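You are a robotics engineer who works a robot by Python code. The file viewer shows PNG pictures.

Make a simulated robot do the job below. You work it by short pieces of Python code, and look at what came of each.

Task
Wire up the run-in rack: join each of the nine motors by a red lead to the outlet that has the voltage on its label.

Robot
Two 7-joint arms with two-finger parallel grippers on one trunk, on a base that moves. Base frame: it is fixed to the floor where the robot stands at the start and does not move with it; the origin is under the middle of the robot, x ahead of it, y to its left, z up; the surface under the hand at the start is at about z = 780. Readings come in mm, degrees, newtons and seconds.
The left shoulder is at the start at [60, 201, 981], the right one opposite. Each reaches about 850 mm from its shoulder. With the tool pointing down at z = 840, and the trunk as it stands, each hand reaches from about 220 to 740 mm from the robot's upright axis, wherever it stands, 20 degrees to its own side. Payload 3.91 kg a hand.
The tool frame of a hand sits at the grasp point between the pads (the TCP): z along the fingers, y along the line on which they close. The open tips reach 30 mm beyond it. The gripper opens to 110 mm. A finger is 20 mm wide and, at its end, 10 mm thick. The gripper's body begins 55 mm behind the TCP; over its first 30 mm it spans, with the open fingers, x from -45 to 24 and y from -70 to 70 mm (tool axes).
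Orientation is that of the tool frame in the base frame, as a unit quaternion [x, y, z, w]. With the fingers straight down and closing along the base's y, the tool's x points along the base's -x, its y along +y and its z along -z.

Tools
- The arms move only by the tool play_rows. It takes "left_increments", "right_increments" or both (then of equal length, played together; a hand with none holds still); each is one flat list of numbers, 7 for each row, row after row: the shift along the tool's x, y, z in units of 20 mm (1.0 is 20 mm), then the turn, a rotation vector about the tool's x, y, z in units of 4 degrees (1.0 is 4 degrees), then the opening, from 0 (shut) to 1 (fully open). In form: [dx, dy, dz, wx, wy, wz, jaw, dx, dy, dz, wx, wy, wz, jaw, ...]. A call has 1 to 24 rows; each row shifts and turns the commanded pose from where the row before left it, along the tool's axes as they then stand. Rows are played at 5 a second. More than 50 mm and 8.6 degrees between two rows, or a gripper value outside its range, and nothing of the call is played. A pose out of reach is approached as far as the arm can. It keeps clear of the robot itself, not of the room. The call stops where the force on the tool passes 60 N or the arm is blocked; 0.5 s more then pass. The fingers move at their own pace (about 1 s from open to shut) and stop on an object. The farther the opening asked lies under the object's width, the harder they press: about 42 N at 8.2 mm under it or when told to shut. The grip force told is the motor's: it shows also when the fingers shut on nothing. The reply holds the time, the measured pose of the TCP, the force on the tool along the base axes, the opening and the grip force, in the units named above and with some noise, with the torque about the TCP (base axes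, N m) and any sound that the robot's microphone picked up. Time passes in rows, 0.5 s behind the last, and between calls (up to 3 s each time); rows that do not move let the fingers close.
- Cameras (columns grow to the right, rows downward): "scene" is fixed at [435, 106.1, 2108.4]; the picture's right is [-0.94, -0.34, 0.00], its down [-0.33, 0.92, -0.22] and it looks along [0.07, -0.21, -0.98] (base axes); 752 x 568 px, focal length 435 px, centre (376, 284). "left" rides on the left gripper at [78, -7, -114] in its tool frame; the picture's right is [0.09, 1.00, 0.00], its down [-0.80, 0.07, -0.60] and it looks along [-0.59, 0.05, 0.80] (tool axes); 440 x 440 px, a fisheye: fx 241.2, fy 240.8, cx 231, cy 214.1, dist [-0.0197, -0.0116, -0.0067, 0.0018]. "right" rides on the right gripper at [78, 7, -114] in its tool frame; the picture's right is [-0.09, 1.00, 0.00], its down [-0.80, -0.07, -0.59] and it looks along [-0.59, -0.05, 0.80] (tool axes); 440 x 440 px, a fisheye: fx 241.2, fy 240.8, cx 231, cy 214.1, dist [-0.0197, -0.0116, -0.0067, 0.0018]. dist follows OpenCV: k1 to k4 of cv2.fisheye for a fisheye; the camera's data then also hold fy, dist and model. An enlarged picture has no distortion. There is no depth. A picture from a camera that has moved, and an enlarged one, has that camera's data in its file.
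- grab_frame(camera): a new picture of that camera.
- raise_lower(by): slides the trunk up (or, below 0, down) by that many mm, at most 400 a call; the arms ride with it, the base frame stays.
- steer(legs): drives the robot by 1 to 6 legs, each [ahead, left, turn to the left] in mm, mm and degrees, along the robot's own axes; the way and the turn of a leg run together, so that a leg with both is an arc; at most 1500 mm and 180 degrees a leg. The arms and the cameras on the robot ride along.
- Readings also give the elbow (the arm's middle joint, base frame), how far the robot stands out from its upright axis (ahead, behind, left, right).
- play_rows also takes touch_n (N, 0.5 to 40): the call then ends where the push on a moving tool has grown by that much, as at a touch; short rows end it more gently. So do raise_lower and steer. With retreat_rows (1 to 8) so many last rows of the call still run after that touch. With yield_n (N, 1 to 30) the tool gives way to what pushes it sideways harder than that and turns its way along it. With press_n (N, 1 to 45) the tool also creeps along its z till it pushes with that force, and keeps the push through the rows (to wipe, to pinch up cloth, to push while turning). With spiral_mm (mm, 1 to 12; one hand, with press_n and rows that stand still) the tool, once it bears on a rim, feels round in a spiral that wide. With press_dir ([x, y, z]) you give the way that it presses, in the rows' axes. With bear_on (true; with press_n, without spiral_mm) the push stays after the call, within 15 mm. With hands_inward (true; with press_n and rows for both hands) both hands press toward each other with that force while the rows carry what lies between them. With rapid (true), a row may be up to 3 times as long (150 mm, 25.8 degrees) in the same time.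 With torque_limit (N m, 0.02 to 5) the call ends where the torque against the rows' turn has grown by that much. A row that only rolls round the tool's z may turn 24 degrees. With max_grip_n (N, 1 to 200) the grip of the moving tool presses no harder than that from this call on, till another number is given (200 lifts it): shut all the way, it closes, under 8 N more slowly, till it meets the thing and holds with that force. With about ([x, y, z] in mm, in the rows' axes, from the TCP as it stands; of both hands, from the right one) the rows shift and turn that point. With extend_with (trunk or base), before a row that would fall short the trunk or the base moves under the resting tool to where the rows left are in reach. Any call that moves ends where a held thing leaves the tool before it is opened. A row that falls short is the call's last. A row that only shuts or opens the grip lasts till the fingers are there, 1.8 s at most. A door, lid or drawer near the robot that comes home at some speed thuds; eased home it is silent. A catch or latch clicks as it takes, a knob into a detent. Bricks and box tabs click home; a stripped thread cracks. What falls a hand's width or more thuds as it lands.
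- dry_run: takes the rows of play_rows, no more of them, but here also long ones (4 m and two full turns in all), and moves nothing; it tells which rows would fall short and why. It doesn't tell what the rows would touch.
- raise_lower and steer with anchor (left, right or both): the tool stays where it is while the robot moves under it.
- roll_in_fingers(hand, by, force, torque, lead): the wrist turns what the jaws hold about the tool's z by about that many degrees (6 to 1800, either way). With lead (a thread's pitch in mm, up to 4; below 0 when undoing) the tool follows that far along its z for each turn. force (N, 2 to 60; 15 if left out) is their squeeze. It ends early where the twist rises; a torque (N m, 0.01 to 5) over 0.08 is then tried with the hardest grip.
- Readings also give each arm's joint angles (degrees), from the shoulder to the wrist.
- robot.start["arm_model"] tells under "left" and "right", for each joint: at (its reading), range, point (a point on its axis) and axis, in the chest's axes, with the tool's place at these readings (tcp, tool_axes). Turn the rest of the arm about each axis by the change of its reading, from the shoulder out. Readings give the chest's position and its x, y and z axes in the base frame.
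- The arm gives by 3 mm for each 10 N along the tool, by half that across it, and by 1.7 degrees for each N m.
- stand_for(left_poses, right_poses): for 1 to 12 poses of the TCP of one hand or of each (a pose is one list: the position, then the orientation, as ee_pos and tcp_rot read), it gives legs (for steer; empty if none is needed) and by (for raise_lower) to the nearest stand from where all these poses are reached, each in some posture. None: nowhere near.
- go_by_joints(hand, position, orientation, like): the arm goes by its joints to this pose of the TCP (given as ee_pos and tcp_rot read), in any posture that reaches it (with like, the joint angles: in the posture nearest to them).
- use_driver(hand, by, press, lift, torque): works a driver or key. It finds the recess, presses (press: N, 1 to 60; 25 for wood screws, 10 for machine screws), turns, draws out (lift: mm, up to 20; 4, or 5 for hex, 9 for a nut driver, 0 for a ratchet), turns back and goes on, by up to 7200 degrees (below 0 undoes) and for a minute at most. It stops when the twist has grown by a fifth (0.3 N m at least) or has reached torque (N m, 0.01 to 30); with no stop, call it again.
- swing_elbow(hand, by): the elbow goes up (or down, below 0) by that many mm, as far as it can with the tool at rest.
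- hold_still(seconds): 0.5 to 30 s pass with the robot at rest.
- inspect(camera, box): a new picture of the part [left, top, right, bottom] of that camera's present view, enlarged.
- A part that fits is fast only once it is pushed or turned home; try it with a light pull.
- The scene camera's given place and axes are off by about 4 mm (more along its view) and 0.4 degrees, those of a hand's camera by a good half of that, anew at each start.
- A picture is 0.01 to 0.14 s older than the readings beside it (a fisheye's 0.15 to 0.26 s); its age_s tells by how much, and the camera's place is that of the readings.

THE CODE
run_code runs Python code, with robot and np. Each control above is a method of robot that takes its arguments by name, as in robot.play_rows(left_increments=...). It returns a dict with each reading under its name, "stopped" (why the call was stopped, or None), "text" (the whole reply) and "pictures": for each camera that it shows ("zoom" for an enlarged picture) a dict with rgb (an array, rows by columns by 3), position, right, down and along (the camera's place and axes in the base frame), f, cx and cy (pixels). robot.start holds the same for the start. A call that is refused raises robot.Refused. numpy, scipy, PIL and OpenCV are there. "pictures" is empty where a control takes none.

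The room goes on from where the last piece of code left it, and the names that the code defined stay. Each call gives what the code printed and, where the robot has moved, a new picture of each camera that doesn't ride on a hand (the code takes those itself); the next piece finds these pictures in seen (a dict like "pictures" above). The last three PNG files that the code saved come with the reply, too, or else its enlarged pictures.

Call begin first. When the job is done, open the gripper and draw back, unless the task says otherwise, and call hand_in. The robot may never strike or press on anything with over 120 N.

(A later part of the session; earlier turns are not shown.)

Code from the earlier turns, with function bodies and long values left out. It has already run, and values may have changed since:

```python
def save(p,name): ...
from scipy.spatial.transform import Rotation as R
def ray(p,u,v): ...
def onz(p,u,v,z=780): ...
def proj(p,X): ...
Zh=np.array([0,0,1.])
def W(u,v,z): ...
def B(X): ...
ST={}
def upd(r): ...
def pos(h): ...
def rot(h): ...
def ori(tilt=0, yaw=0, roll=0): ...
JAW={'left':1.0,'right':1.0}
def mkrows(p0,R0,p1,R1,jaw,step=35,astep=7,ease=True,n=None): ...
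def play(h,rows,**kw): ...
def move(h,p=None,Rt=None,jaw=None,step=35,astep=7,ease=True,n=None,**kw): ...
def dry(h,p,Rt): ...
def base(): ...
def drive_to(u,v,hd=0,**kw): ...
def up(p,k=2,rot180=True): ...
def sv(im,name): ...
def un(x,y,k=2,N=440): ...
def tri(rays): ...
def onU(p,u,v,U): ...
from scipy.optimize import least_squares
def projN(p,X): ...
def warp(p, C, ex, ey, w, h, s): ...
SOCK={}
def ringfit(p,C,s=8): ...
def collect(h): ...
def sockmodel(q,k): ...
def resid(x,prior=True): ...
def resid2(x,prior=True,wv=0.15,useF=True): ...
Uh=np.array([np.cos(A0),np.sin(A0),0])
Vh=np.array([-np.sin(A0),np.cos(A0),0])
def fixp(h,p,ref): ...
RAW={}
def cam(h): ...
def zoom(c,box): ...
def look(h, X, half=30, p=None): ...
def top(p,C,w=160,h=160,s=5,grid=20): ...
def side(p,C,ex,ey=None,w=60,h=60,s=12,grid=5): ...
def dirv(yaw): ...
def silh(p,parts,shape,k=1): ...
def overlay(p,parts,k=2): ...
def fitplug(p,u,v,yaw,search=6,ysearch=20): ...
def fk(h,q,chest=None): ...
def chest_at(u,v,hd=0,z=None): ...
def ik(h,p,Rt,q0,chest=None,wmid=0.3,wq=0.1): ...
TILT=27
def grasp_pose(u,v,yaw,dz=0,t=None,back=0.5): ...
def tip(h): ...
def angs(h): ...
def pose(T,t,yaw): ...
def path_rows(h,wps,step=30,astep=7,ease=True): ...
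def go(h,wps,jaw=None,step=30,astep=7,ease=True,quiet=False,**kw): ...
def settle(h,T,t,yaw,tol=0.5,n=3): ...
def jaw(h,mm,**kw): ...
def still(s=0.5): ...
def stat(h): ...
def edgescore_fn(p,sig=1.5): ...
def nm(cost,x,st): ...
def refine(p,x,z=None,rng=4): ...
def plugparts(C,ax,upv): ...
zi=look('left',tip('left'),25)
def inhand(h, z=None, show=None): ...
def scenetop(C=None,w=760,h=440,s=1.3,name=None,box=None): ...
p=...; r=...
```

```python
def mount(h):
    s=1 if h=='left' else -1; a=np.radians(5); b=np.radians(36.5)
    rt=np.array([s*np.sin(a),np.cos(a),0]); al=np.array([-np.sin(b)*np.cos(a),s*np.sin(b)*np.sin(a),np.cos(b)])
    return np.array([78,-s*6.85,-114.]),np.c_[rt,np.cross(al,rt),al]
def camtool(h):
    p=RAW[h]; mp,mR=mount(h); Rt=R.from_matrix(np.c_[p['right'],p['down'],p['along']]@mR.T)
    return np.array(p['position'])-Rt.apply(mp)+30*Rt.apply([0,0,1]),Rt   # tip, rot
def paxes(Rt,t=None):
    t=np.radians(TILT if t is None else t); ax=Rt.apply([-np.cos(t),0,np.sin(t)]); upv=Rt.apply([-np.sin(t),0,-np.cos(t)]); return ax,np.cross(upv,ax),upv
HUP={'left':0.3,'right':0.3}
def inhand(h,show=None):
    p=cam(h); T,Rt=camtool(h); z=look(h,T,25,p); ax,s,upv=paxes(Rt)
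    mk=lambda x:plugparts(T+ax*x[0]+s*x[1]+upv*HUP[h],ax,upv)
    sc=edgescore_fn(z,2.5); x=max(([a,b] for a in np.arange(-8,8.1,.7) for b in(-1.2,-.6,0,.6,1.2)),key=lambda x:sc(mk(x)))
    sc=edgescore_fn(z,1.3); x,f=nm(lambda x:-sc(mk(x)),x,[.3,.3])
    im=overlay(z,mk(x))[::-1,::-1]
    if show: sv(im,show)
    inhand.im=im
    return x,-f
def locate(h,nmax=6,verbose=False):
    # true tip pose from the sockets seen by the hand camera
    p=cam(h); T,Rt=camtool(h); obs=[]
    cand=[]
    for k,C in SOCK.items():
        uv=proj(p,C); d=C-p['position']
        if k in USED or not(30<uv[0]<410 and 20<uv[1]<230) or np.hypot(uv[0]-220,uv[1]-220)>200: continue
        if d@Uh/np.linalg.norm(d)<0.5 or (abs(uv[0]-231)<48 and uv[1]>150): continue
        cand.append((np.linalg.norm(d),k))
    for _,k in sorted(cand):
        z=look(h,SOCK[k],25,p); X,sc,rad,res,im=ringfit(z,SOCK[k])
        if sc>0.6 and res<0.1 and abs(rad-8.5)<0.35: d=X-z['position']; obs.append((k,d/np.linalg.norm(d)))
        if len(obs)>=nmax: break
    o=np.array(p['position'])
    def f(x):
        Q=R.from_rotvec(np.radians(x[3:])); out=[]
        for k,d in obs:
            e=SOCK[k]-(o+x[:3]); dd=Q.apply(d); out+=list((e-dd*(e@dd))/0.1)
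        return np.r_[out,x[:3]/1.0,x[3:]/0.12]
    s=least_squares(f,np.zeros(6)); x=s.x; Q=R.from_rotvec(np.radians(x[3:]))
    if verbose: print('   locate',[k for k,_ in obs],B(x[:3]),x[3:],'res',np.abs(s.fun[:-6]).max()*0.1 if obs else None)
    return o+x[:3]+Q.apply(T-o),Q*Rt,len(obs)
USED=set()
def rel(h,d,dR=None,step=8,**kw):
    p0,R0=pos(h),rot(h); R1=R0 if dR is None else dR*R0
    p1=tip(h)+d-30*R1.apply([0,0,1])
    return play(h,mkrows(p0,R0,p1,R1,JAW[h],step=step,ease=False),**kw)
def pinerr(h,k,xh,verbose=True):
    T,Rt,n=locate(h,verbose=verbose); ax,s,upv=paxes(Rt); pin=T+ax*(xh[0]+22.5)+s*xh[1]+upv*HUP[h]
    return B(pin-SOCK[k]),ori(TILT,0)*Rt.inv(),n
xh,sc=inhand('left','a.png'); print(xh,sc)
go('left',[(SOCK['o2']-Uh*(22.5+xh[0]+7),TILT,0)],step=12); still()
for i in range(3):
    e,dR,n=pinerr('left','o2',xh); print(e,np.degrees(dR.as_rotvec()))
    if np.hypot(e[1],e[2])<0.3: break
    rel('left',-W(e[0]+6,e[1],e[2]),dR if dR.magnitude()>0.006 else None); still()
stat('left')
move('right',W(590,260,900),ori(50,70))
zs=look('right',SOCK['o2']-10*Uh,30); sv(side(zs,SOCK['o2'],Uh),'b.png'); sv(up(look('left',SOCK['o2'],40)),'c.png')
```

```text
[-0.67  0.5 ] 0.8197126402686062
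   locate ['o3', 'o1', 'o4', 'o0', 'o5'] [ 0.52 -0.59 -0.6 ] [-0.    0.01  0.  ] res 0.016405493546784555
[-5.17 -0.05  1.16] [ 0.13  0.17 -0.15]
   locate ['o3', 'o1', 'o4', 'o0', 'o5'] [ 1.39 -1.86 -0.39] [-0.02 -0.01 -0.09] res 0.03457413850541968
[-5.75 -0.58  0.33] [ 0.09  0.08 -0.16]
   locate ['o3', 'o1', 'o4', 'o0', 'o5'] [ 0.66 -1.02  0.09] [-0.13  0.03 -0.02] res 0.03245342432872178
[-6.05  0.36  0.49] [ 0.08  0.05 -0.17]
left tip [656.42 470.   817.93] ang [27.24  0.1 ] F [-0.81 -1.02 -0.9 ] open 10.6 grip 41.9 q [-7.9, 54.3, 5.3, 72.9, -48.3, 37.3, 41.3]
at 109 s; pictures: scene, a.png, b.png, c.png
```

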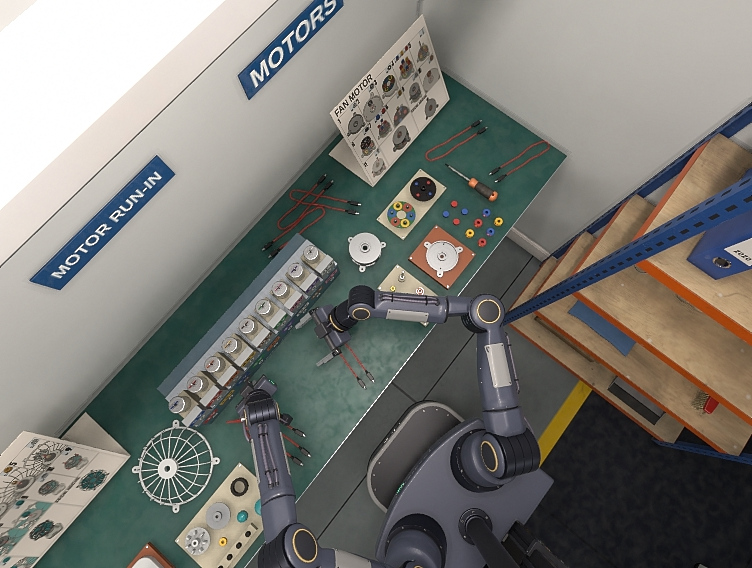

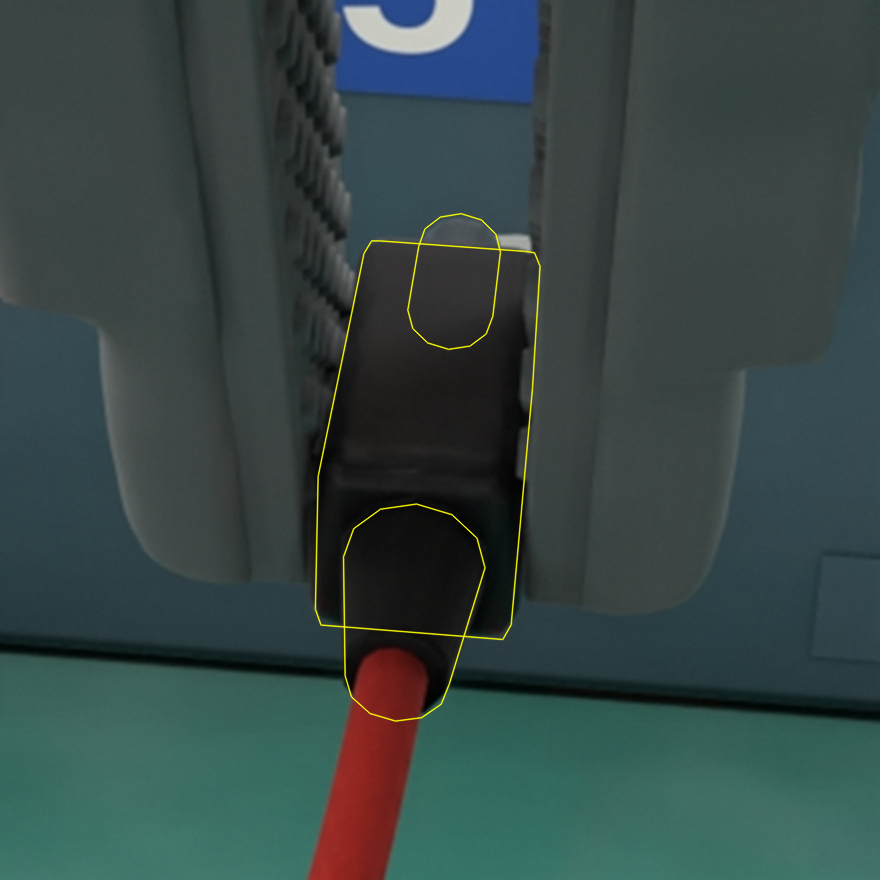

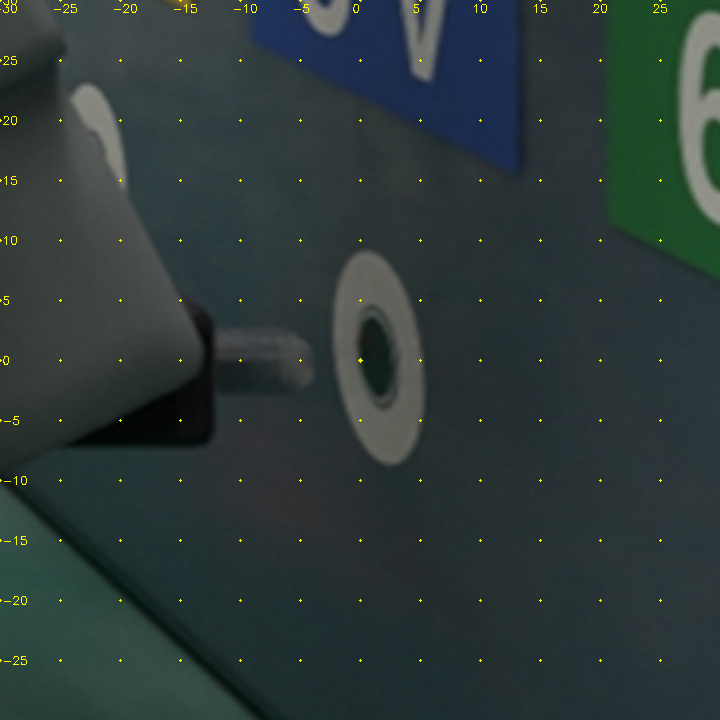

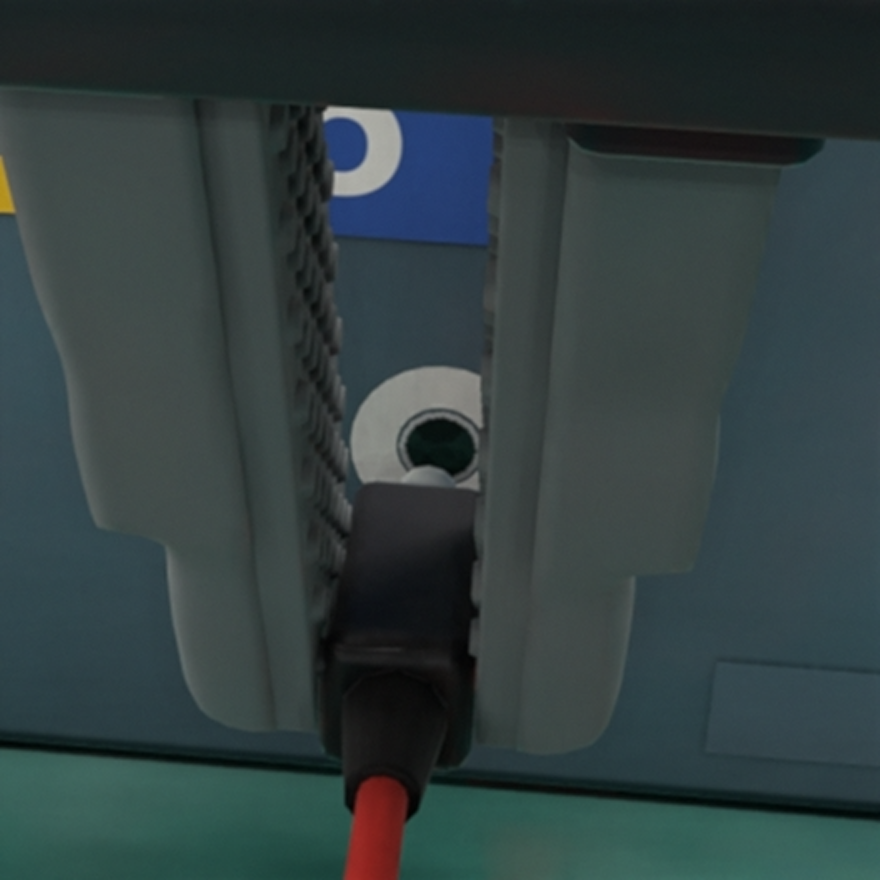

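```python
def sounds(r):
    return [l for l in r['text'].split('\n') if any(w in l.lower() for w in('sound','click','thud','heard','microphone'))]
rel('left',Uh*4-0.2*Vh,step=2); T0=tip('left')
for i in range(14):
    r=rel('left',Uh*1.0,step=1); r2=still(); F=B(ST['left_ft_force'])
    print(i,B(tip('left')-T0),F,np.array(ST['left_moment']),sounds(r),sounds(r2))
    if np.linalg.norm(F)>16: break
print(r2['text'])
zs=look('right',SOCK['o2']-10*Uh,30); sv(side(zs,SOCK['o2'],Uh),'b.png')
print(pinerr('left','o2',xh))
```

```text
0 [ 2.19 -0.05  0.84] [ 1.27 -0.61 -0.9 ] [-0.02 -0.02  0.01] [] []
1 [1.99 0.27 1.03] [-0.97  1.57  1.4 ] [ 0.03 -0.05  0.08] [] []
2 [2.1  0.41 1.06] [-1.37  0.58  1.8 ] [ 0.03  0.02 -0.02] [] []
3 [4.09 0.4  0.61] [-1.54 -0.75  1.4 ] [-0.03 -0.04 -0.04] [] []
4 [4.02 0.91 2.21] [-3.43 -1.1   2.1 ] [-0.03 -0.03 -0.03] [] []
5 [4.39 0.91 2.17] [-4.09  0.47  3.5 ] [ 0.    0.   -0.02] [] []
6 [5.   0.83 0.91] [-6.35 -0.64  4.6 ] [-0.04  0.   -0.01] [] []
7 [ 5.18 -1.05  1.47] [-7.14 -0.17  4.7 ] [0.02 0.03 0.01] [] []
8 [ 5.37 -0.98  1.47] [-6.64 -0.42  5.3 ] [ 0.   -0.01 -0.03] [] []
9 [6.15 1.   0.92] [-8.69 -0.29  4.9 ] [0.03 0.06 0.02] [] []
10 [6.39 0.91 1.06] [-9.77 -0.25  4.3 ] [0.04 0.11 0.02] [] []
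11 [ 9.91 -0.32  1.22] [-6.85  1.41  5.4 ] [-0.01  0.03  0.04] [] []
12 [11.9   0.67  0.91] [-6.33  0.22  4.4 ] [ 0.02  0.01 -0.05] ['heard: snap'] []
13 [12.16  0.65  0.99] [-8.28 -0.25  3.5 ] [0.06 0.09 0.03] [] []
time: 123.2
left_ee_pos: [777.1, 226.0, 845.5]
left_tcp_rot: [0.162, 0.96, -0.038, 0.227]
left_ft_force: [-7.9, 2.5, 3.5]
left_mean force: [-7.67, 2.72, 3.3]
left_moment: [0.06, 0.09, 0.03]
left_opening: 10.6
left_grasp_force: 41.0
left_joint angles: [-6.7, 56.9, 7.3, 67.4, -47.2, 40.4, 38.2]
left_elbow: [492.9, 458.4, 1170.2]
right_ee_pos: [643.5, 50.5, 900.3]
right_tcp_rot: [-0.386, 0.82, 0.18, 0.382]
right_ft_force: [0.1, -0.1, -0.3]
right_mean force: [-0.14, -0.38, -0.14]
right_moment: [0.0, 0.03, -0.03]
right_opening: 110.0
right_grasp_force: 0.1
right_joint angles: [39.3, 74.6, 80.6, 77.2, -57.7, 56.3, -42.8]
right_elbow: [242.2, -152.9, 1000.4]
trunk travel left (down, up): [-430.0, 160.0]
robot x, y, heading: [95.3, 354.0, -19.7]
stands out: [708.0, 287.0, 304.0, 496.0]
chest position: [96.0, 352.1, 986.0]
chest axes: [[0.9402, -0.3407, -0.0019], [0.3407, 0.9402, 0.0006], [0.0016, -0.0012, 1.0]]
   locate ['o3', 'o1', 'o4', 'o0', 'o5'] [ 1.7   1.07 -0.69] [ 0.03 -0.03 -0.01] res 0.024284237404444298
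(array([ 9.34, -0.05,  0.04]), Rotation.from_matrix(array([[ 1.  ,  0.  , -0.01],
                            [-0.  ,  1.  ,  0.  ],
                            [ 0.01, -0.  ,  1.  ]])), 5)
at 123 s; pictures: scene, b.png
```

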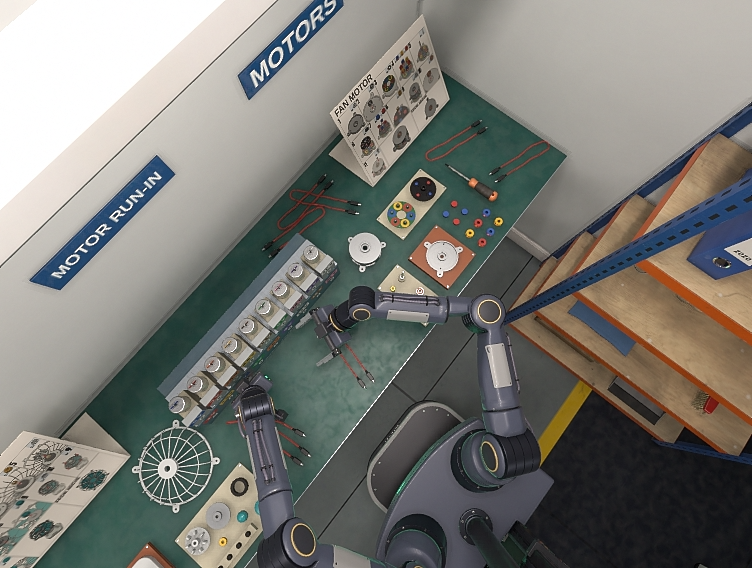

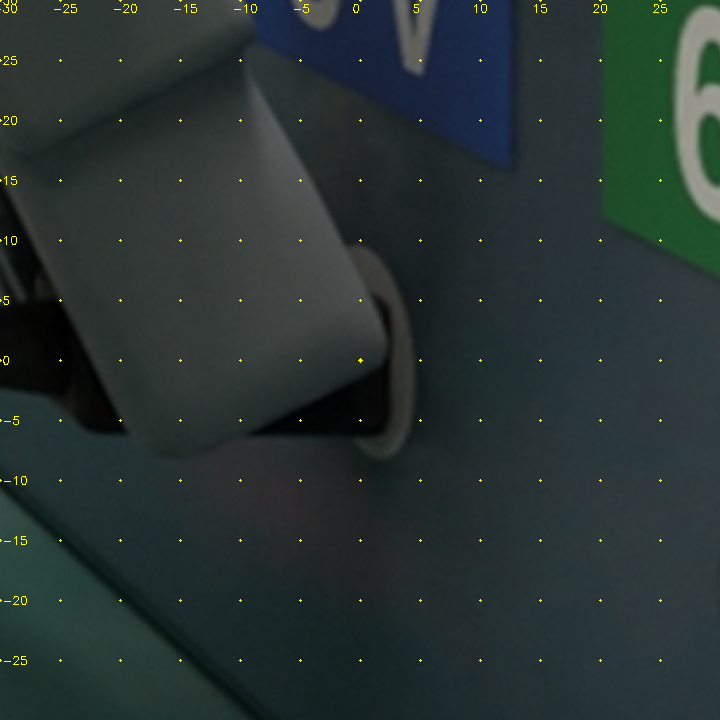

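```python
def Fm(h): still(); return B(ST[h+'_mean force'])
rel('left',Uh*2,step=1); print(Fm('left'),pinerr('left','o2',xh,False)[0])
for i in range(8):
    F=Fm('left'); print(F)
    if F[0]>1.5: break
    rel('left',-Uh*1.2+Zh*np.clip(F[2]*0.08,-.4,.4),step=2)
print(pinerr('left','o2',xh,False)[0])
jaw('left',22); still(); stat('left')
rel('left',-rot('left').apply([0,0,35]),step=10); still()
USED.add('o2')
zs=look('right',SOCK['o2']-10*Uh,30); sv(side(zs,SOCK['o2'],Uh),'b.png')
go('left',[(W(580,480,900),TILT,0)],jaw=0.9); still(); sv(up(cam('left')),'a.png')
```

```text
[-13.13   0.46   6.  ] [ 9.37 -0.06  0.02]
[-13.05   0.57   5.78]
[-13.01   0.99   4.43]
[-6.86  1.07  3.59]
[-2.91  0.65  2.16]
[-0.79 -0.36  0.19]
[ 2.49 -0.65 -0.65]
[ 9.36 -0.02  0.07]
left tip [669.38 468.94 818.27] ang [26.99  0.  ] F [-0.69 -0.14  0.3 ] open 21.4 grip 0.0 q [-6.9, 56.4, 6.9, 68.6, -47.6, 39.4, 38.8]
at 135 s; pictures: scene, b.png, a.png
```

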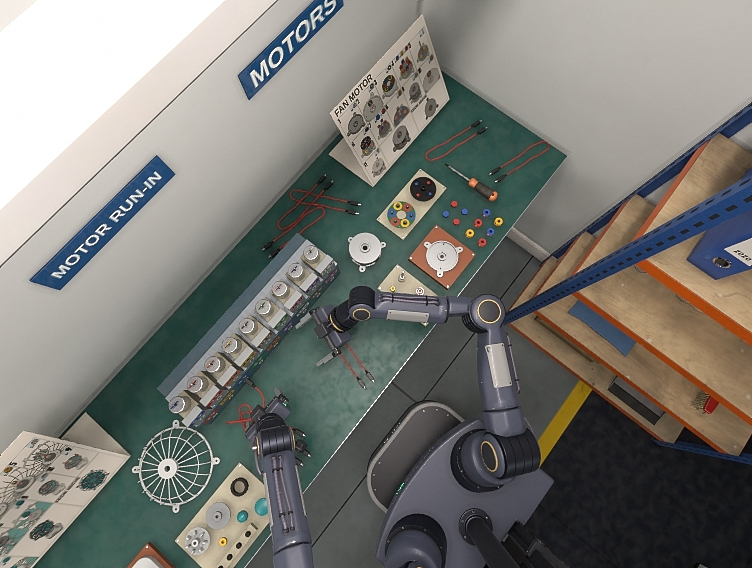

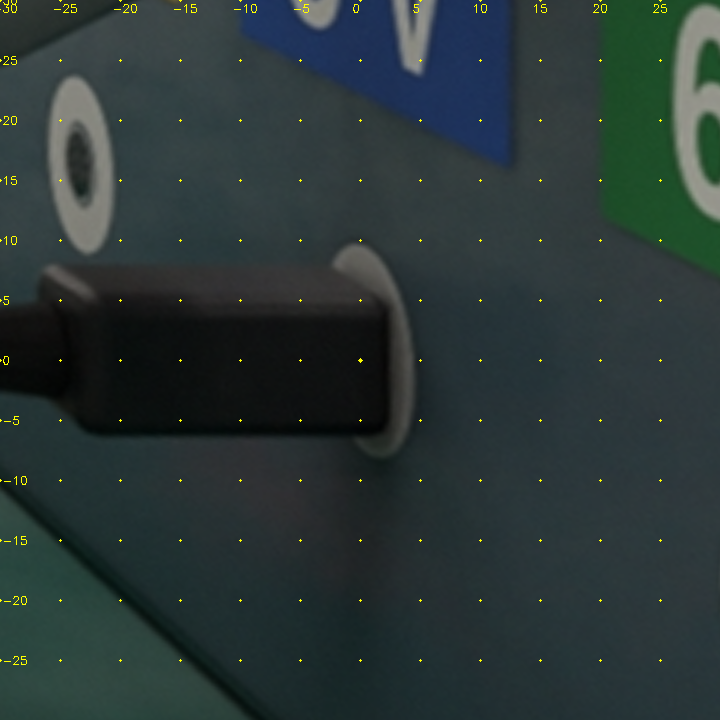

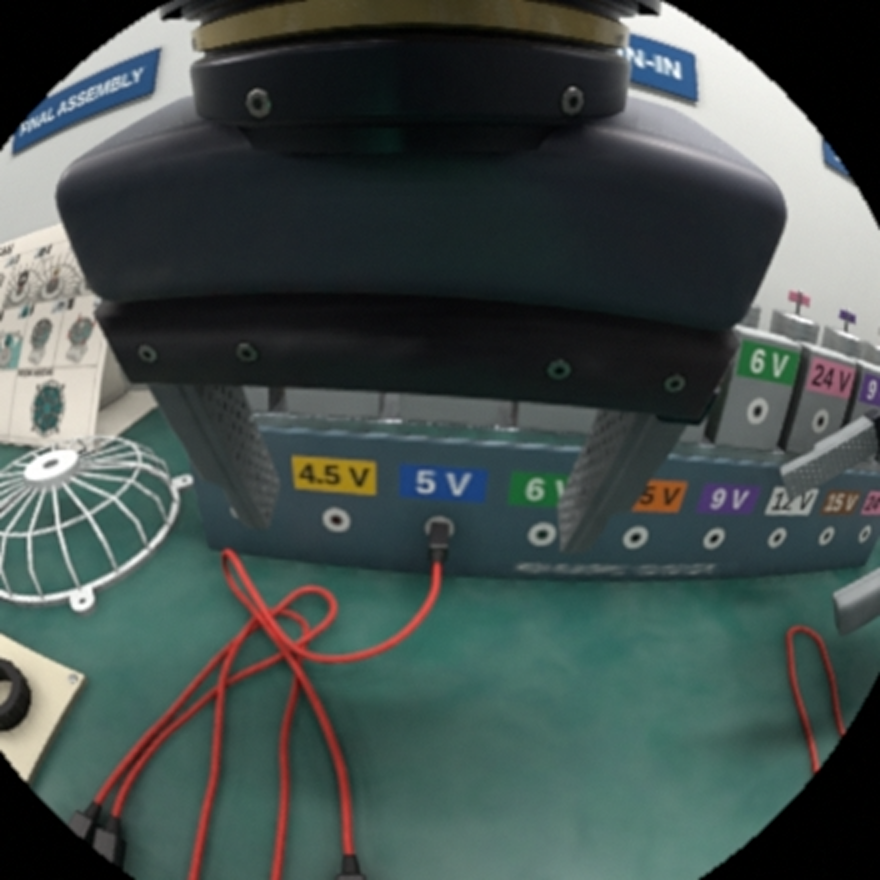

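```python
move('right',W(450,150,1000),ori(30,30))
go('left',[(W(580,560,930),-10,0)],jaw=1); still(); p=cam('left')
sv(top(p,W(530,540,783),320,340,2.6),'a.png')
z=look('left',W(590,550,790),80,p); sv(up(z),'b.png')
z=look('left',W(455,605,786),30,p)
for g in([454,614,176],[452,597,190]):
    x,sc=refine(z,g,z=785); print(x,sc)
```

```text
[453.5  614.65 176.06] 0.836535759347117
[451.35 594.86 188.87] 0.9118557787965922
at 140 s; pictures: scene, a.png, b.png
```

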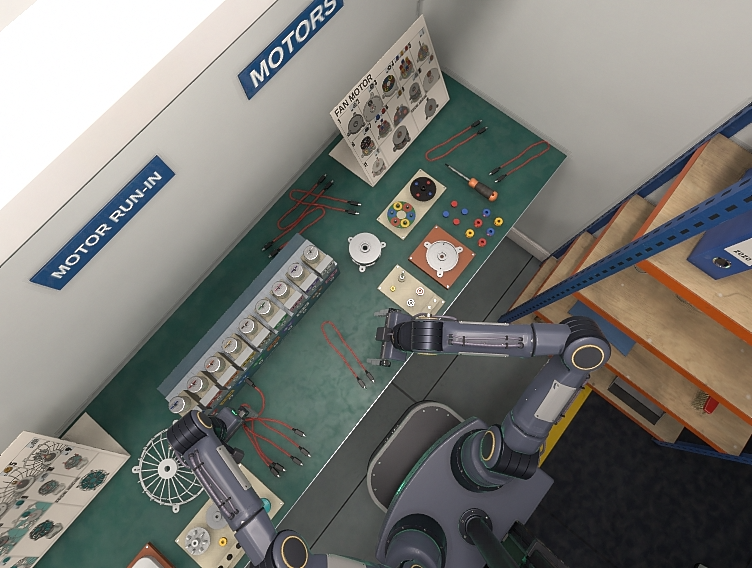

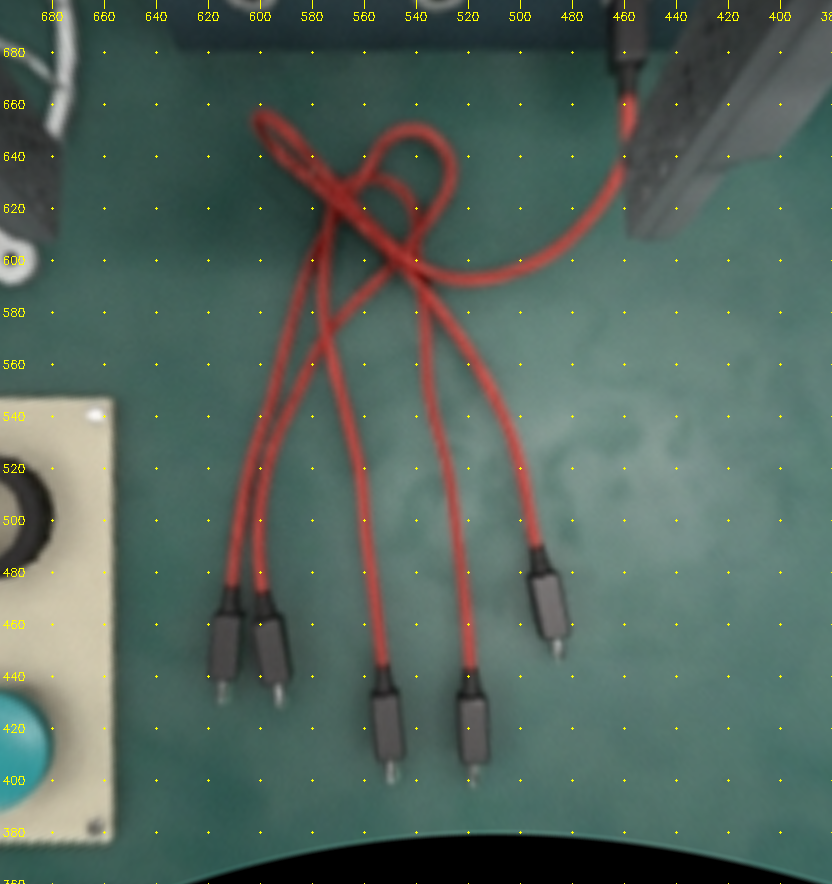

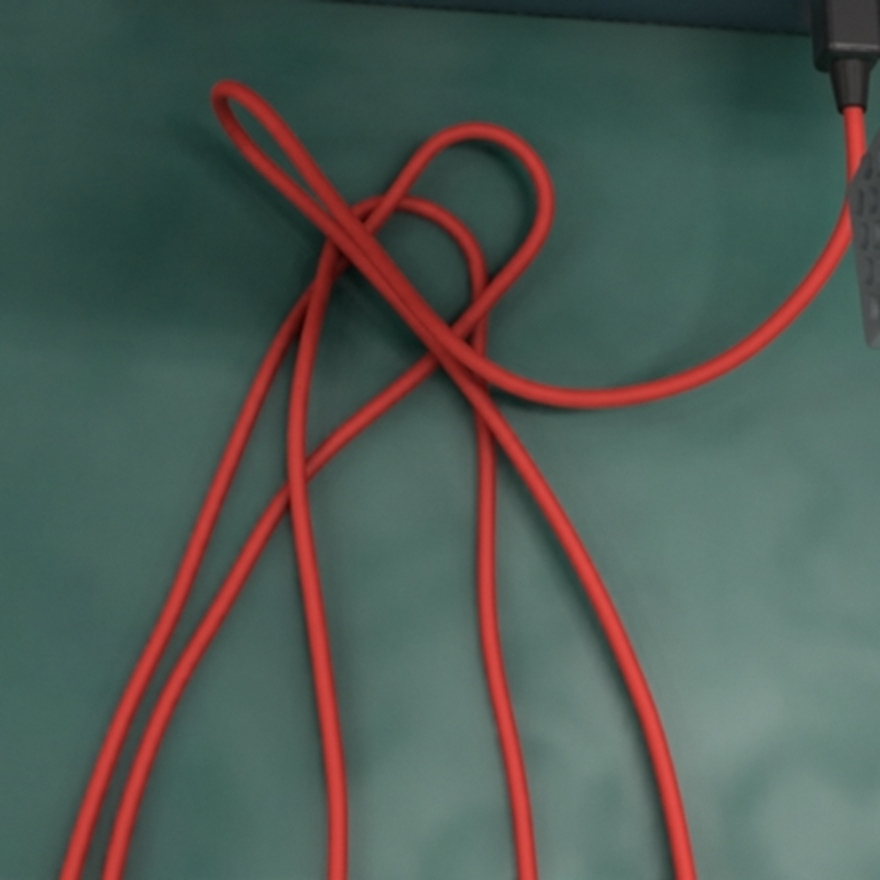

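```python
ZP=785.0; ZG=785.6
def seeplug(h,g,rng=4,half=28,coarse=False):
    p=cam(h); z=look(h,W(g[0],g[1],ZP),half,p)
    if coarse:
        g2,_=fitplug(z,*g,search=9); g=g2
    x,sc=refine(z,g,z=ZP,rng=rng); seeplug.im=overlay(z,plugparts(W(x[0],x[1],ZP),dirv(x[2]),Zh))[::-1,::-1]; return x,sc
def hover(h,g,via=(),op=21,dz=55):
    go(h,list(via)+[(W(g[0],g[1],ZG+dz),TILT,g[2])],jaw=op/110); still()
    x,sc=seeplug(h,g,coarse=True); print('hover fit',x,round(sc,2)); stat(h); return x
def grab(h,g,back=1.0,lift=25):
    go(h,[(W(g[0],g[1],ZG+18)-back*dirv(g[2]),TILT,g[2])],step=12); still()
    x,sc=seeplug(h,g); T,Rt=camtool(h); d=W(x[0],x[1],0)-back*dirv(x[2])-T; d[2]=0; print(' low fit',x,round(sc,2),B(d))
    if sc<0.7 or np.linalg.norm(d)>6 or abs(x[2]-g[2])>6: print('doubt'); return None
    rel(h,d); r=rel(h,-12*Zh,step=4,touch_n=4)
    if r['stopped']: stat(h); print('early touch'); return None
    r=rel(h,-12*Zh,step=1,touch_n=2); still(); stat(h)
    if not r['stopped'] or tip(h)[2]>789: print('odd touch'); return None
    x,sc=seeplug(h,x,rng=3); T,Rt=camtool(h); d=W(x[0],x[1],0)-back*dirv(x[2])-T; d[2]=0; print(' down fit',x,round(sc,2),B(d),T[2])
    if sc<0.7 or np.linalg.norm(d)>4: d=d*0
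    rel(h,d+0.3*Zh); jaw(h,0); still(); stat(h)
    if not 9.5<ST[h+'_opening']<12: print('odd width'); return None
    rel(h,lift*Zh,step=10); still(); xh,sc=inhand(h); print(' in hand',xh,round(sc,2)); return xh
go('left',[(W(480,600,1000),10,0)])
go('right',[(W(450,240,900),0,0)],jaw=0.5); still(); p=cam('right'); sv(top(p,W(500,250,785),200,280,3),'a.png')
for g in([408,272,172],[402,240,172]):
    print(seeplug('right',g,coarse=True))
stat('right')
```

```text
(array([417.97, 269.36, 167.32]), np.float64(0.8761583803564227))
(array([410.24, 238.4 , 168.  ]), np.float64(0.9526630415414185))
right tip [449.34 240.46 899.8 ] ang [0.02 0.57] F [-0.56 -0.51 -1.4 ] open 55.2 grip 0.0 q [18.8, 43.7, 55.4, 92.2, -53.0, 80.2, 49.4]
at 145 s; pictures: scene, a.png
```

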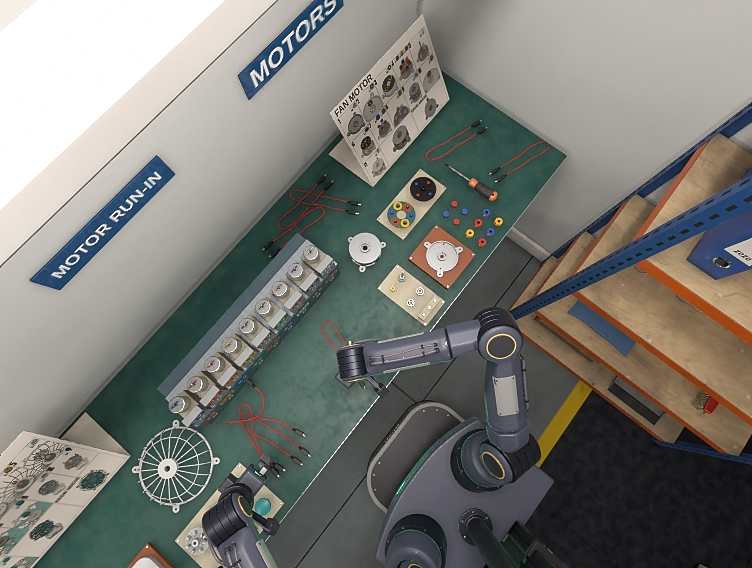

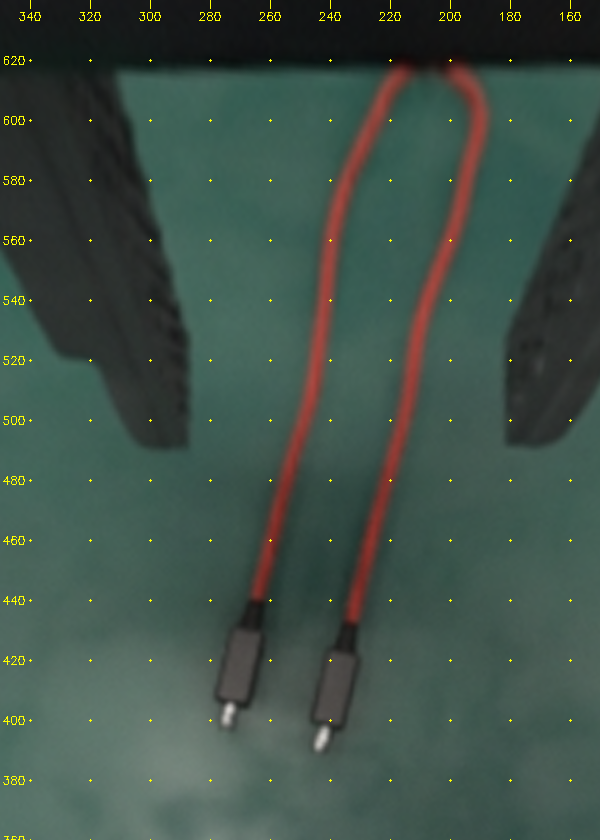

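```python
g=hover('right',[410.2,238.4,-192],via=[(W(430,240,900),0,-90)]); sv(seeplug.im,'a.png')
xh=grab('right',g); sv(seeplug.im,'b.png'); sv(inhand.im,'c.png')
```

```text
hover fit [ 411.81  238.61 -192.61] 0.76
right tip [409.18 237.29 841.27] ang [ 26.99 167.86] F [-0.21 -0.92 -0.4 ] open 21.3 grip 0.0 q [-44.0, 65.1, -65.2, 82.3, 36.6, 89.7, 172.6]
  miss right 33.5 mm 26.0 deg at [407.84 236.46 836.63] (np.float64(27.238327546561983), np.float64(141.43286082266945))
 low fit [ 412.57  238.07 -192.41] 0.78 [6.4  2.43 0.  ]
doubt
at 156 s; pictures: scene, a.png, b.png, c.png
```

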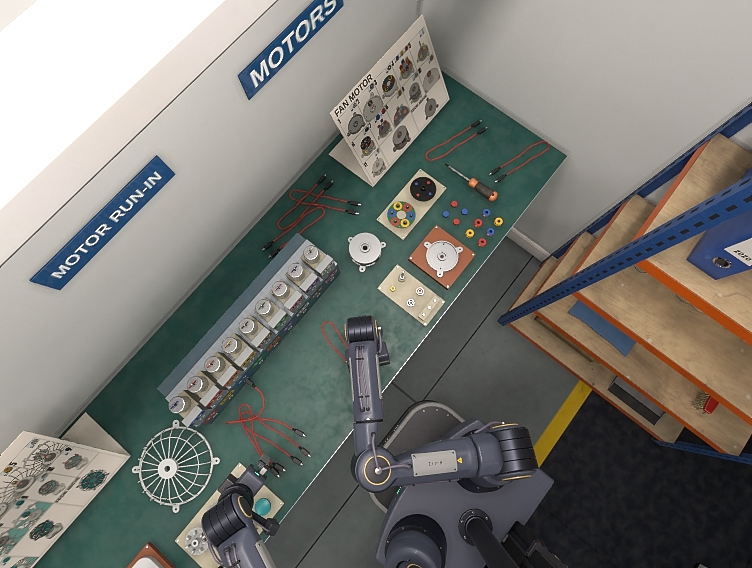

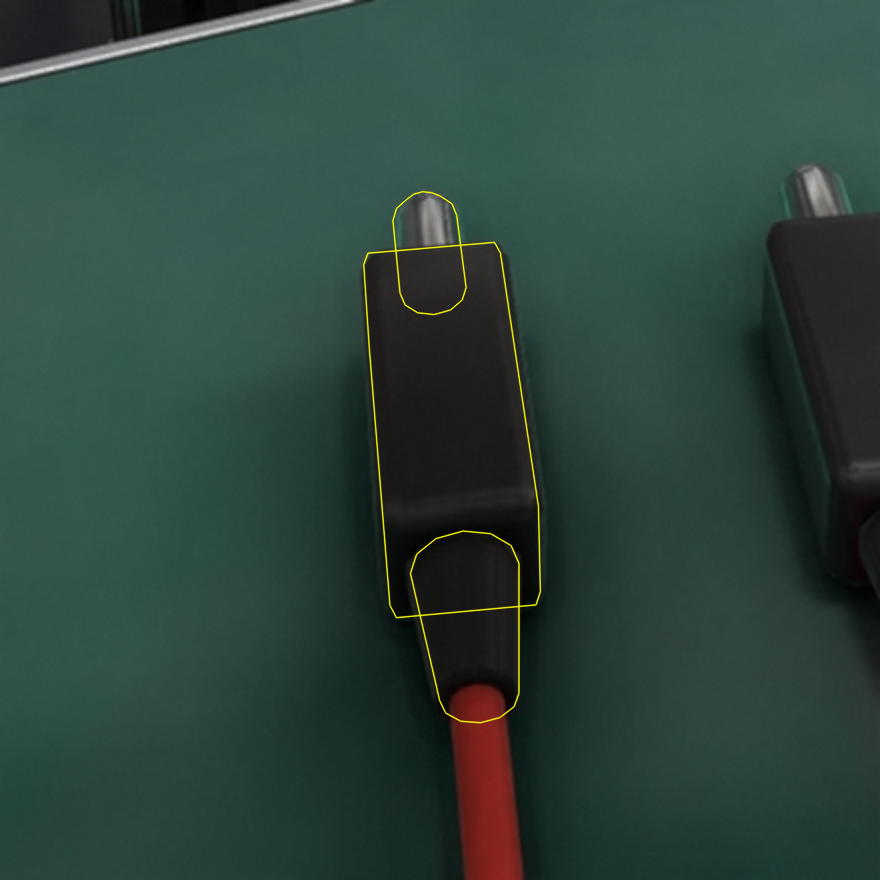

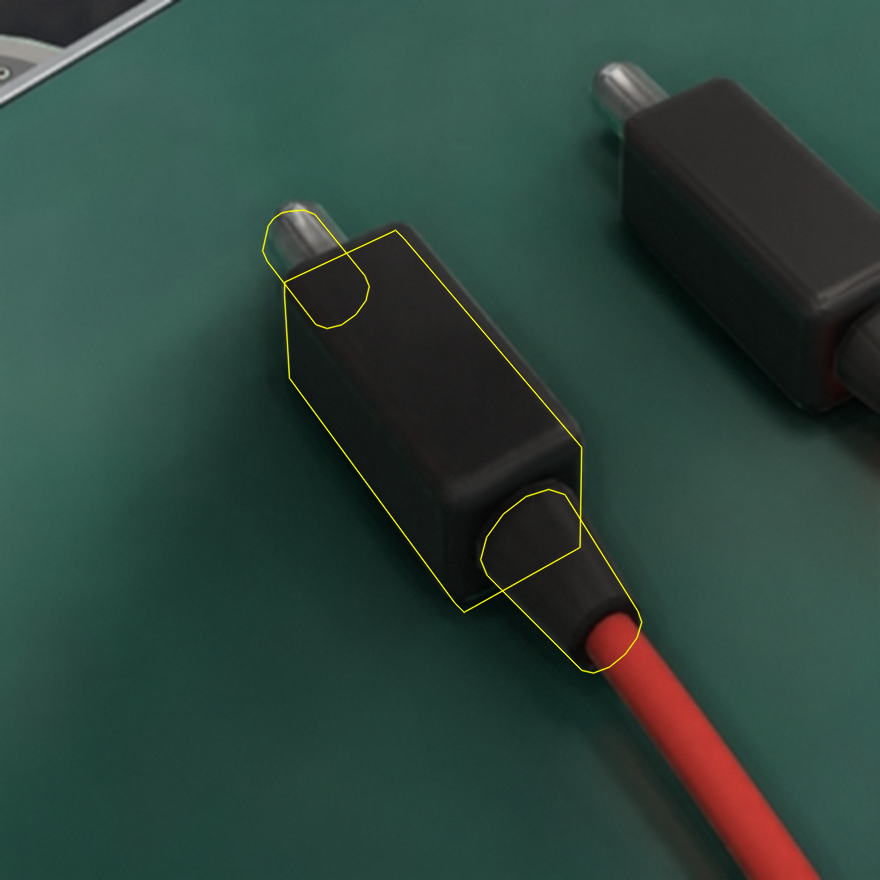

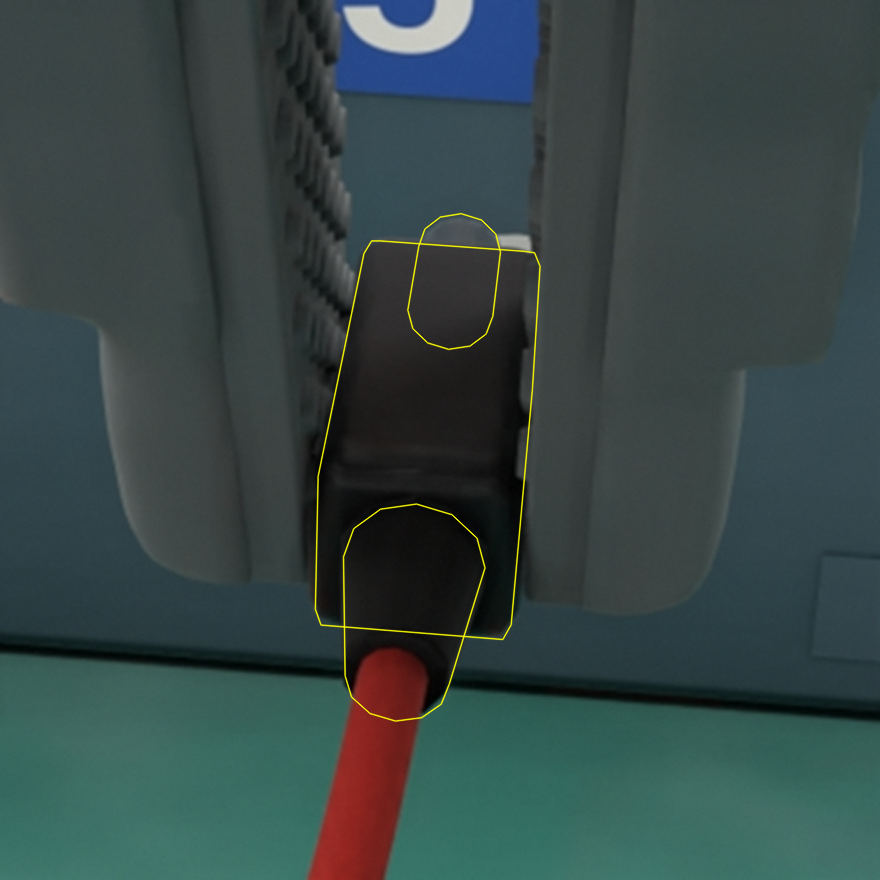

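```python
def angs(h):
    M=rot(h).as_matrix(); y=M[:,1]; yaw=np.degrees(np.arctan2(-y@Uh,y@Vh))
    ref=(1 if h=='left' else -1)*(ST[h+'_joint angles'][6]-25)+base()[2]; yaw+=360*np.round((ref-yaw)/360)
    f=dirv(yaw); return float(np.degrees(np.arctan2(M[:,2]@f,-M[2,2]))),float(yaw)
_go=go
def go(h,wps,**kw):
    assert abs(wps[0][2]-angs(h)[1])<200,('yaw jump',angs(h),wps[0][2])
    return _go(h,wps,**kw)
stat('right')
go('right',[(W(420,238,880),15,-180),(W(430,230,900),0,-90),(W(430,230,900),0,0)]); stat('right')
g=hover('right',[411,238.4,167.5],via=[(W(430,240,900),0,90)]); sv(seeplug.im,'a.png')
```

```text
right tip [407.95 236.33 836.82] ang [  27.2  -218.45] F [ 0.38 -0.18 -0.8 ] open 21.3 grip 0.1 q [-45.0, 92.0, -102.3, 89.0, 74.7, 115.2, 172.3]
right tip [428.83 228.41 901.1 ] ang [ 0.17 -0.38] F [-0.19  0.25  0.6 ] open 21.3 grip 0.0 q [-60.8, 48.2, -69.5, 97.3, 27.6, 64.0, -12.9]
hover fit [410.3  239.82 167.3 ] 0.74
right tip [411.54 239.87 837.95] ang [ 26.9  167.72] F [-1.01  0.17 -0.2 ] open 21.3 grip 0.1 q [-21.6, 48.1, -20.3, 81.7, 4.1, 80.0, -161.3]
at 171 s; pictures: scene, a.png
```

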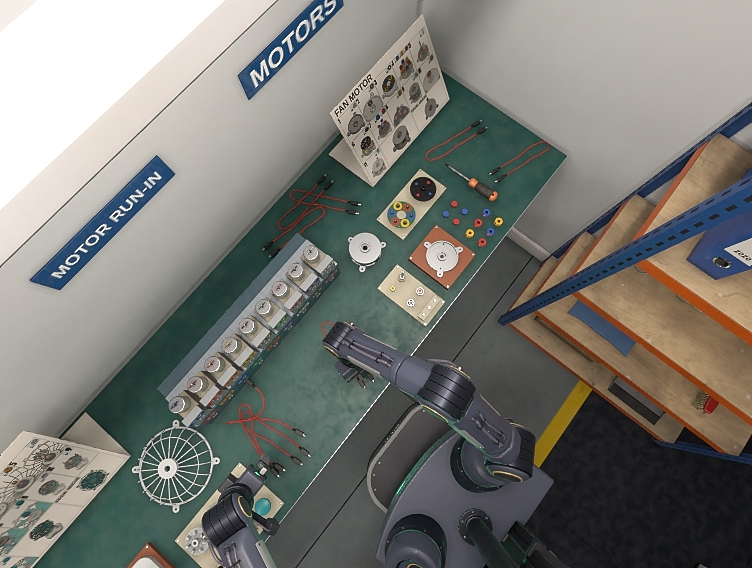

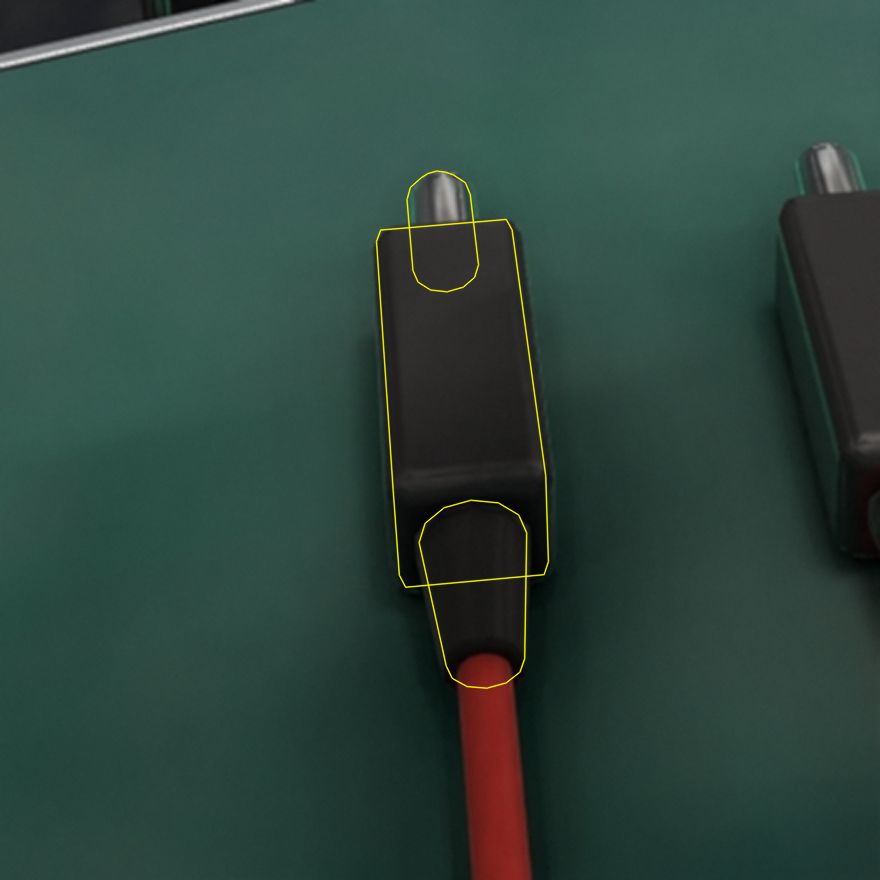

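```python
xh=grab('right',g); sv(seeplug.im,'b.png'); sv(inhand.im,'c.png')
```

```text
low fit [411.71 239.88 167.21] 0.76 [2.18 0.76 0.  ]
STOPPED: stopped in row 11 (right hand): the force on the tool changed by as much as was asked; the commanded pose now lies on the row's line, as far along as the tool got
right tip [413.71 239.65 784.18] ang [ 27.03 167.23] F [-0.44 -0.26  0.1 ] open 21.3 grip 0.1 q [-18.5, 53.6, -18.8, 82.3, 4.2, 73.4, -161.9]
 down fit [412.24 241.12 166.34] 0.74 [-2.21  0.12  0.  ] 785.6534470828407
right tip [413.35 238.25 783.78] ang [ 27.03 167.23] F [-0.67  0.4   0.7 ] open 10.5 grip 42.0 q [-18.5, 53.4, -18.8, 82.8, 4.1, 73.2, -161.9]
 in hand [0.61 0.02] 0.77
at 181 s; pictures: scene, b.png, c.png
```

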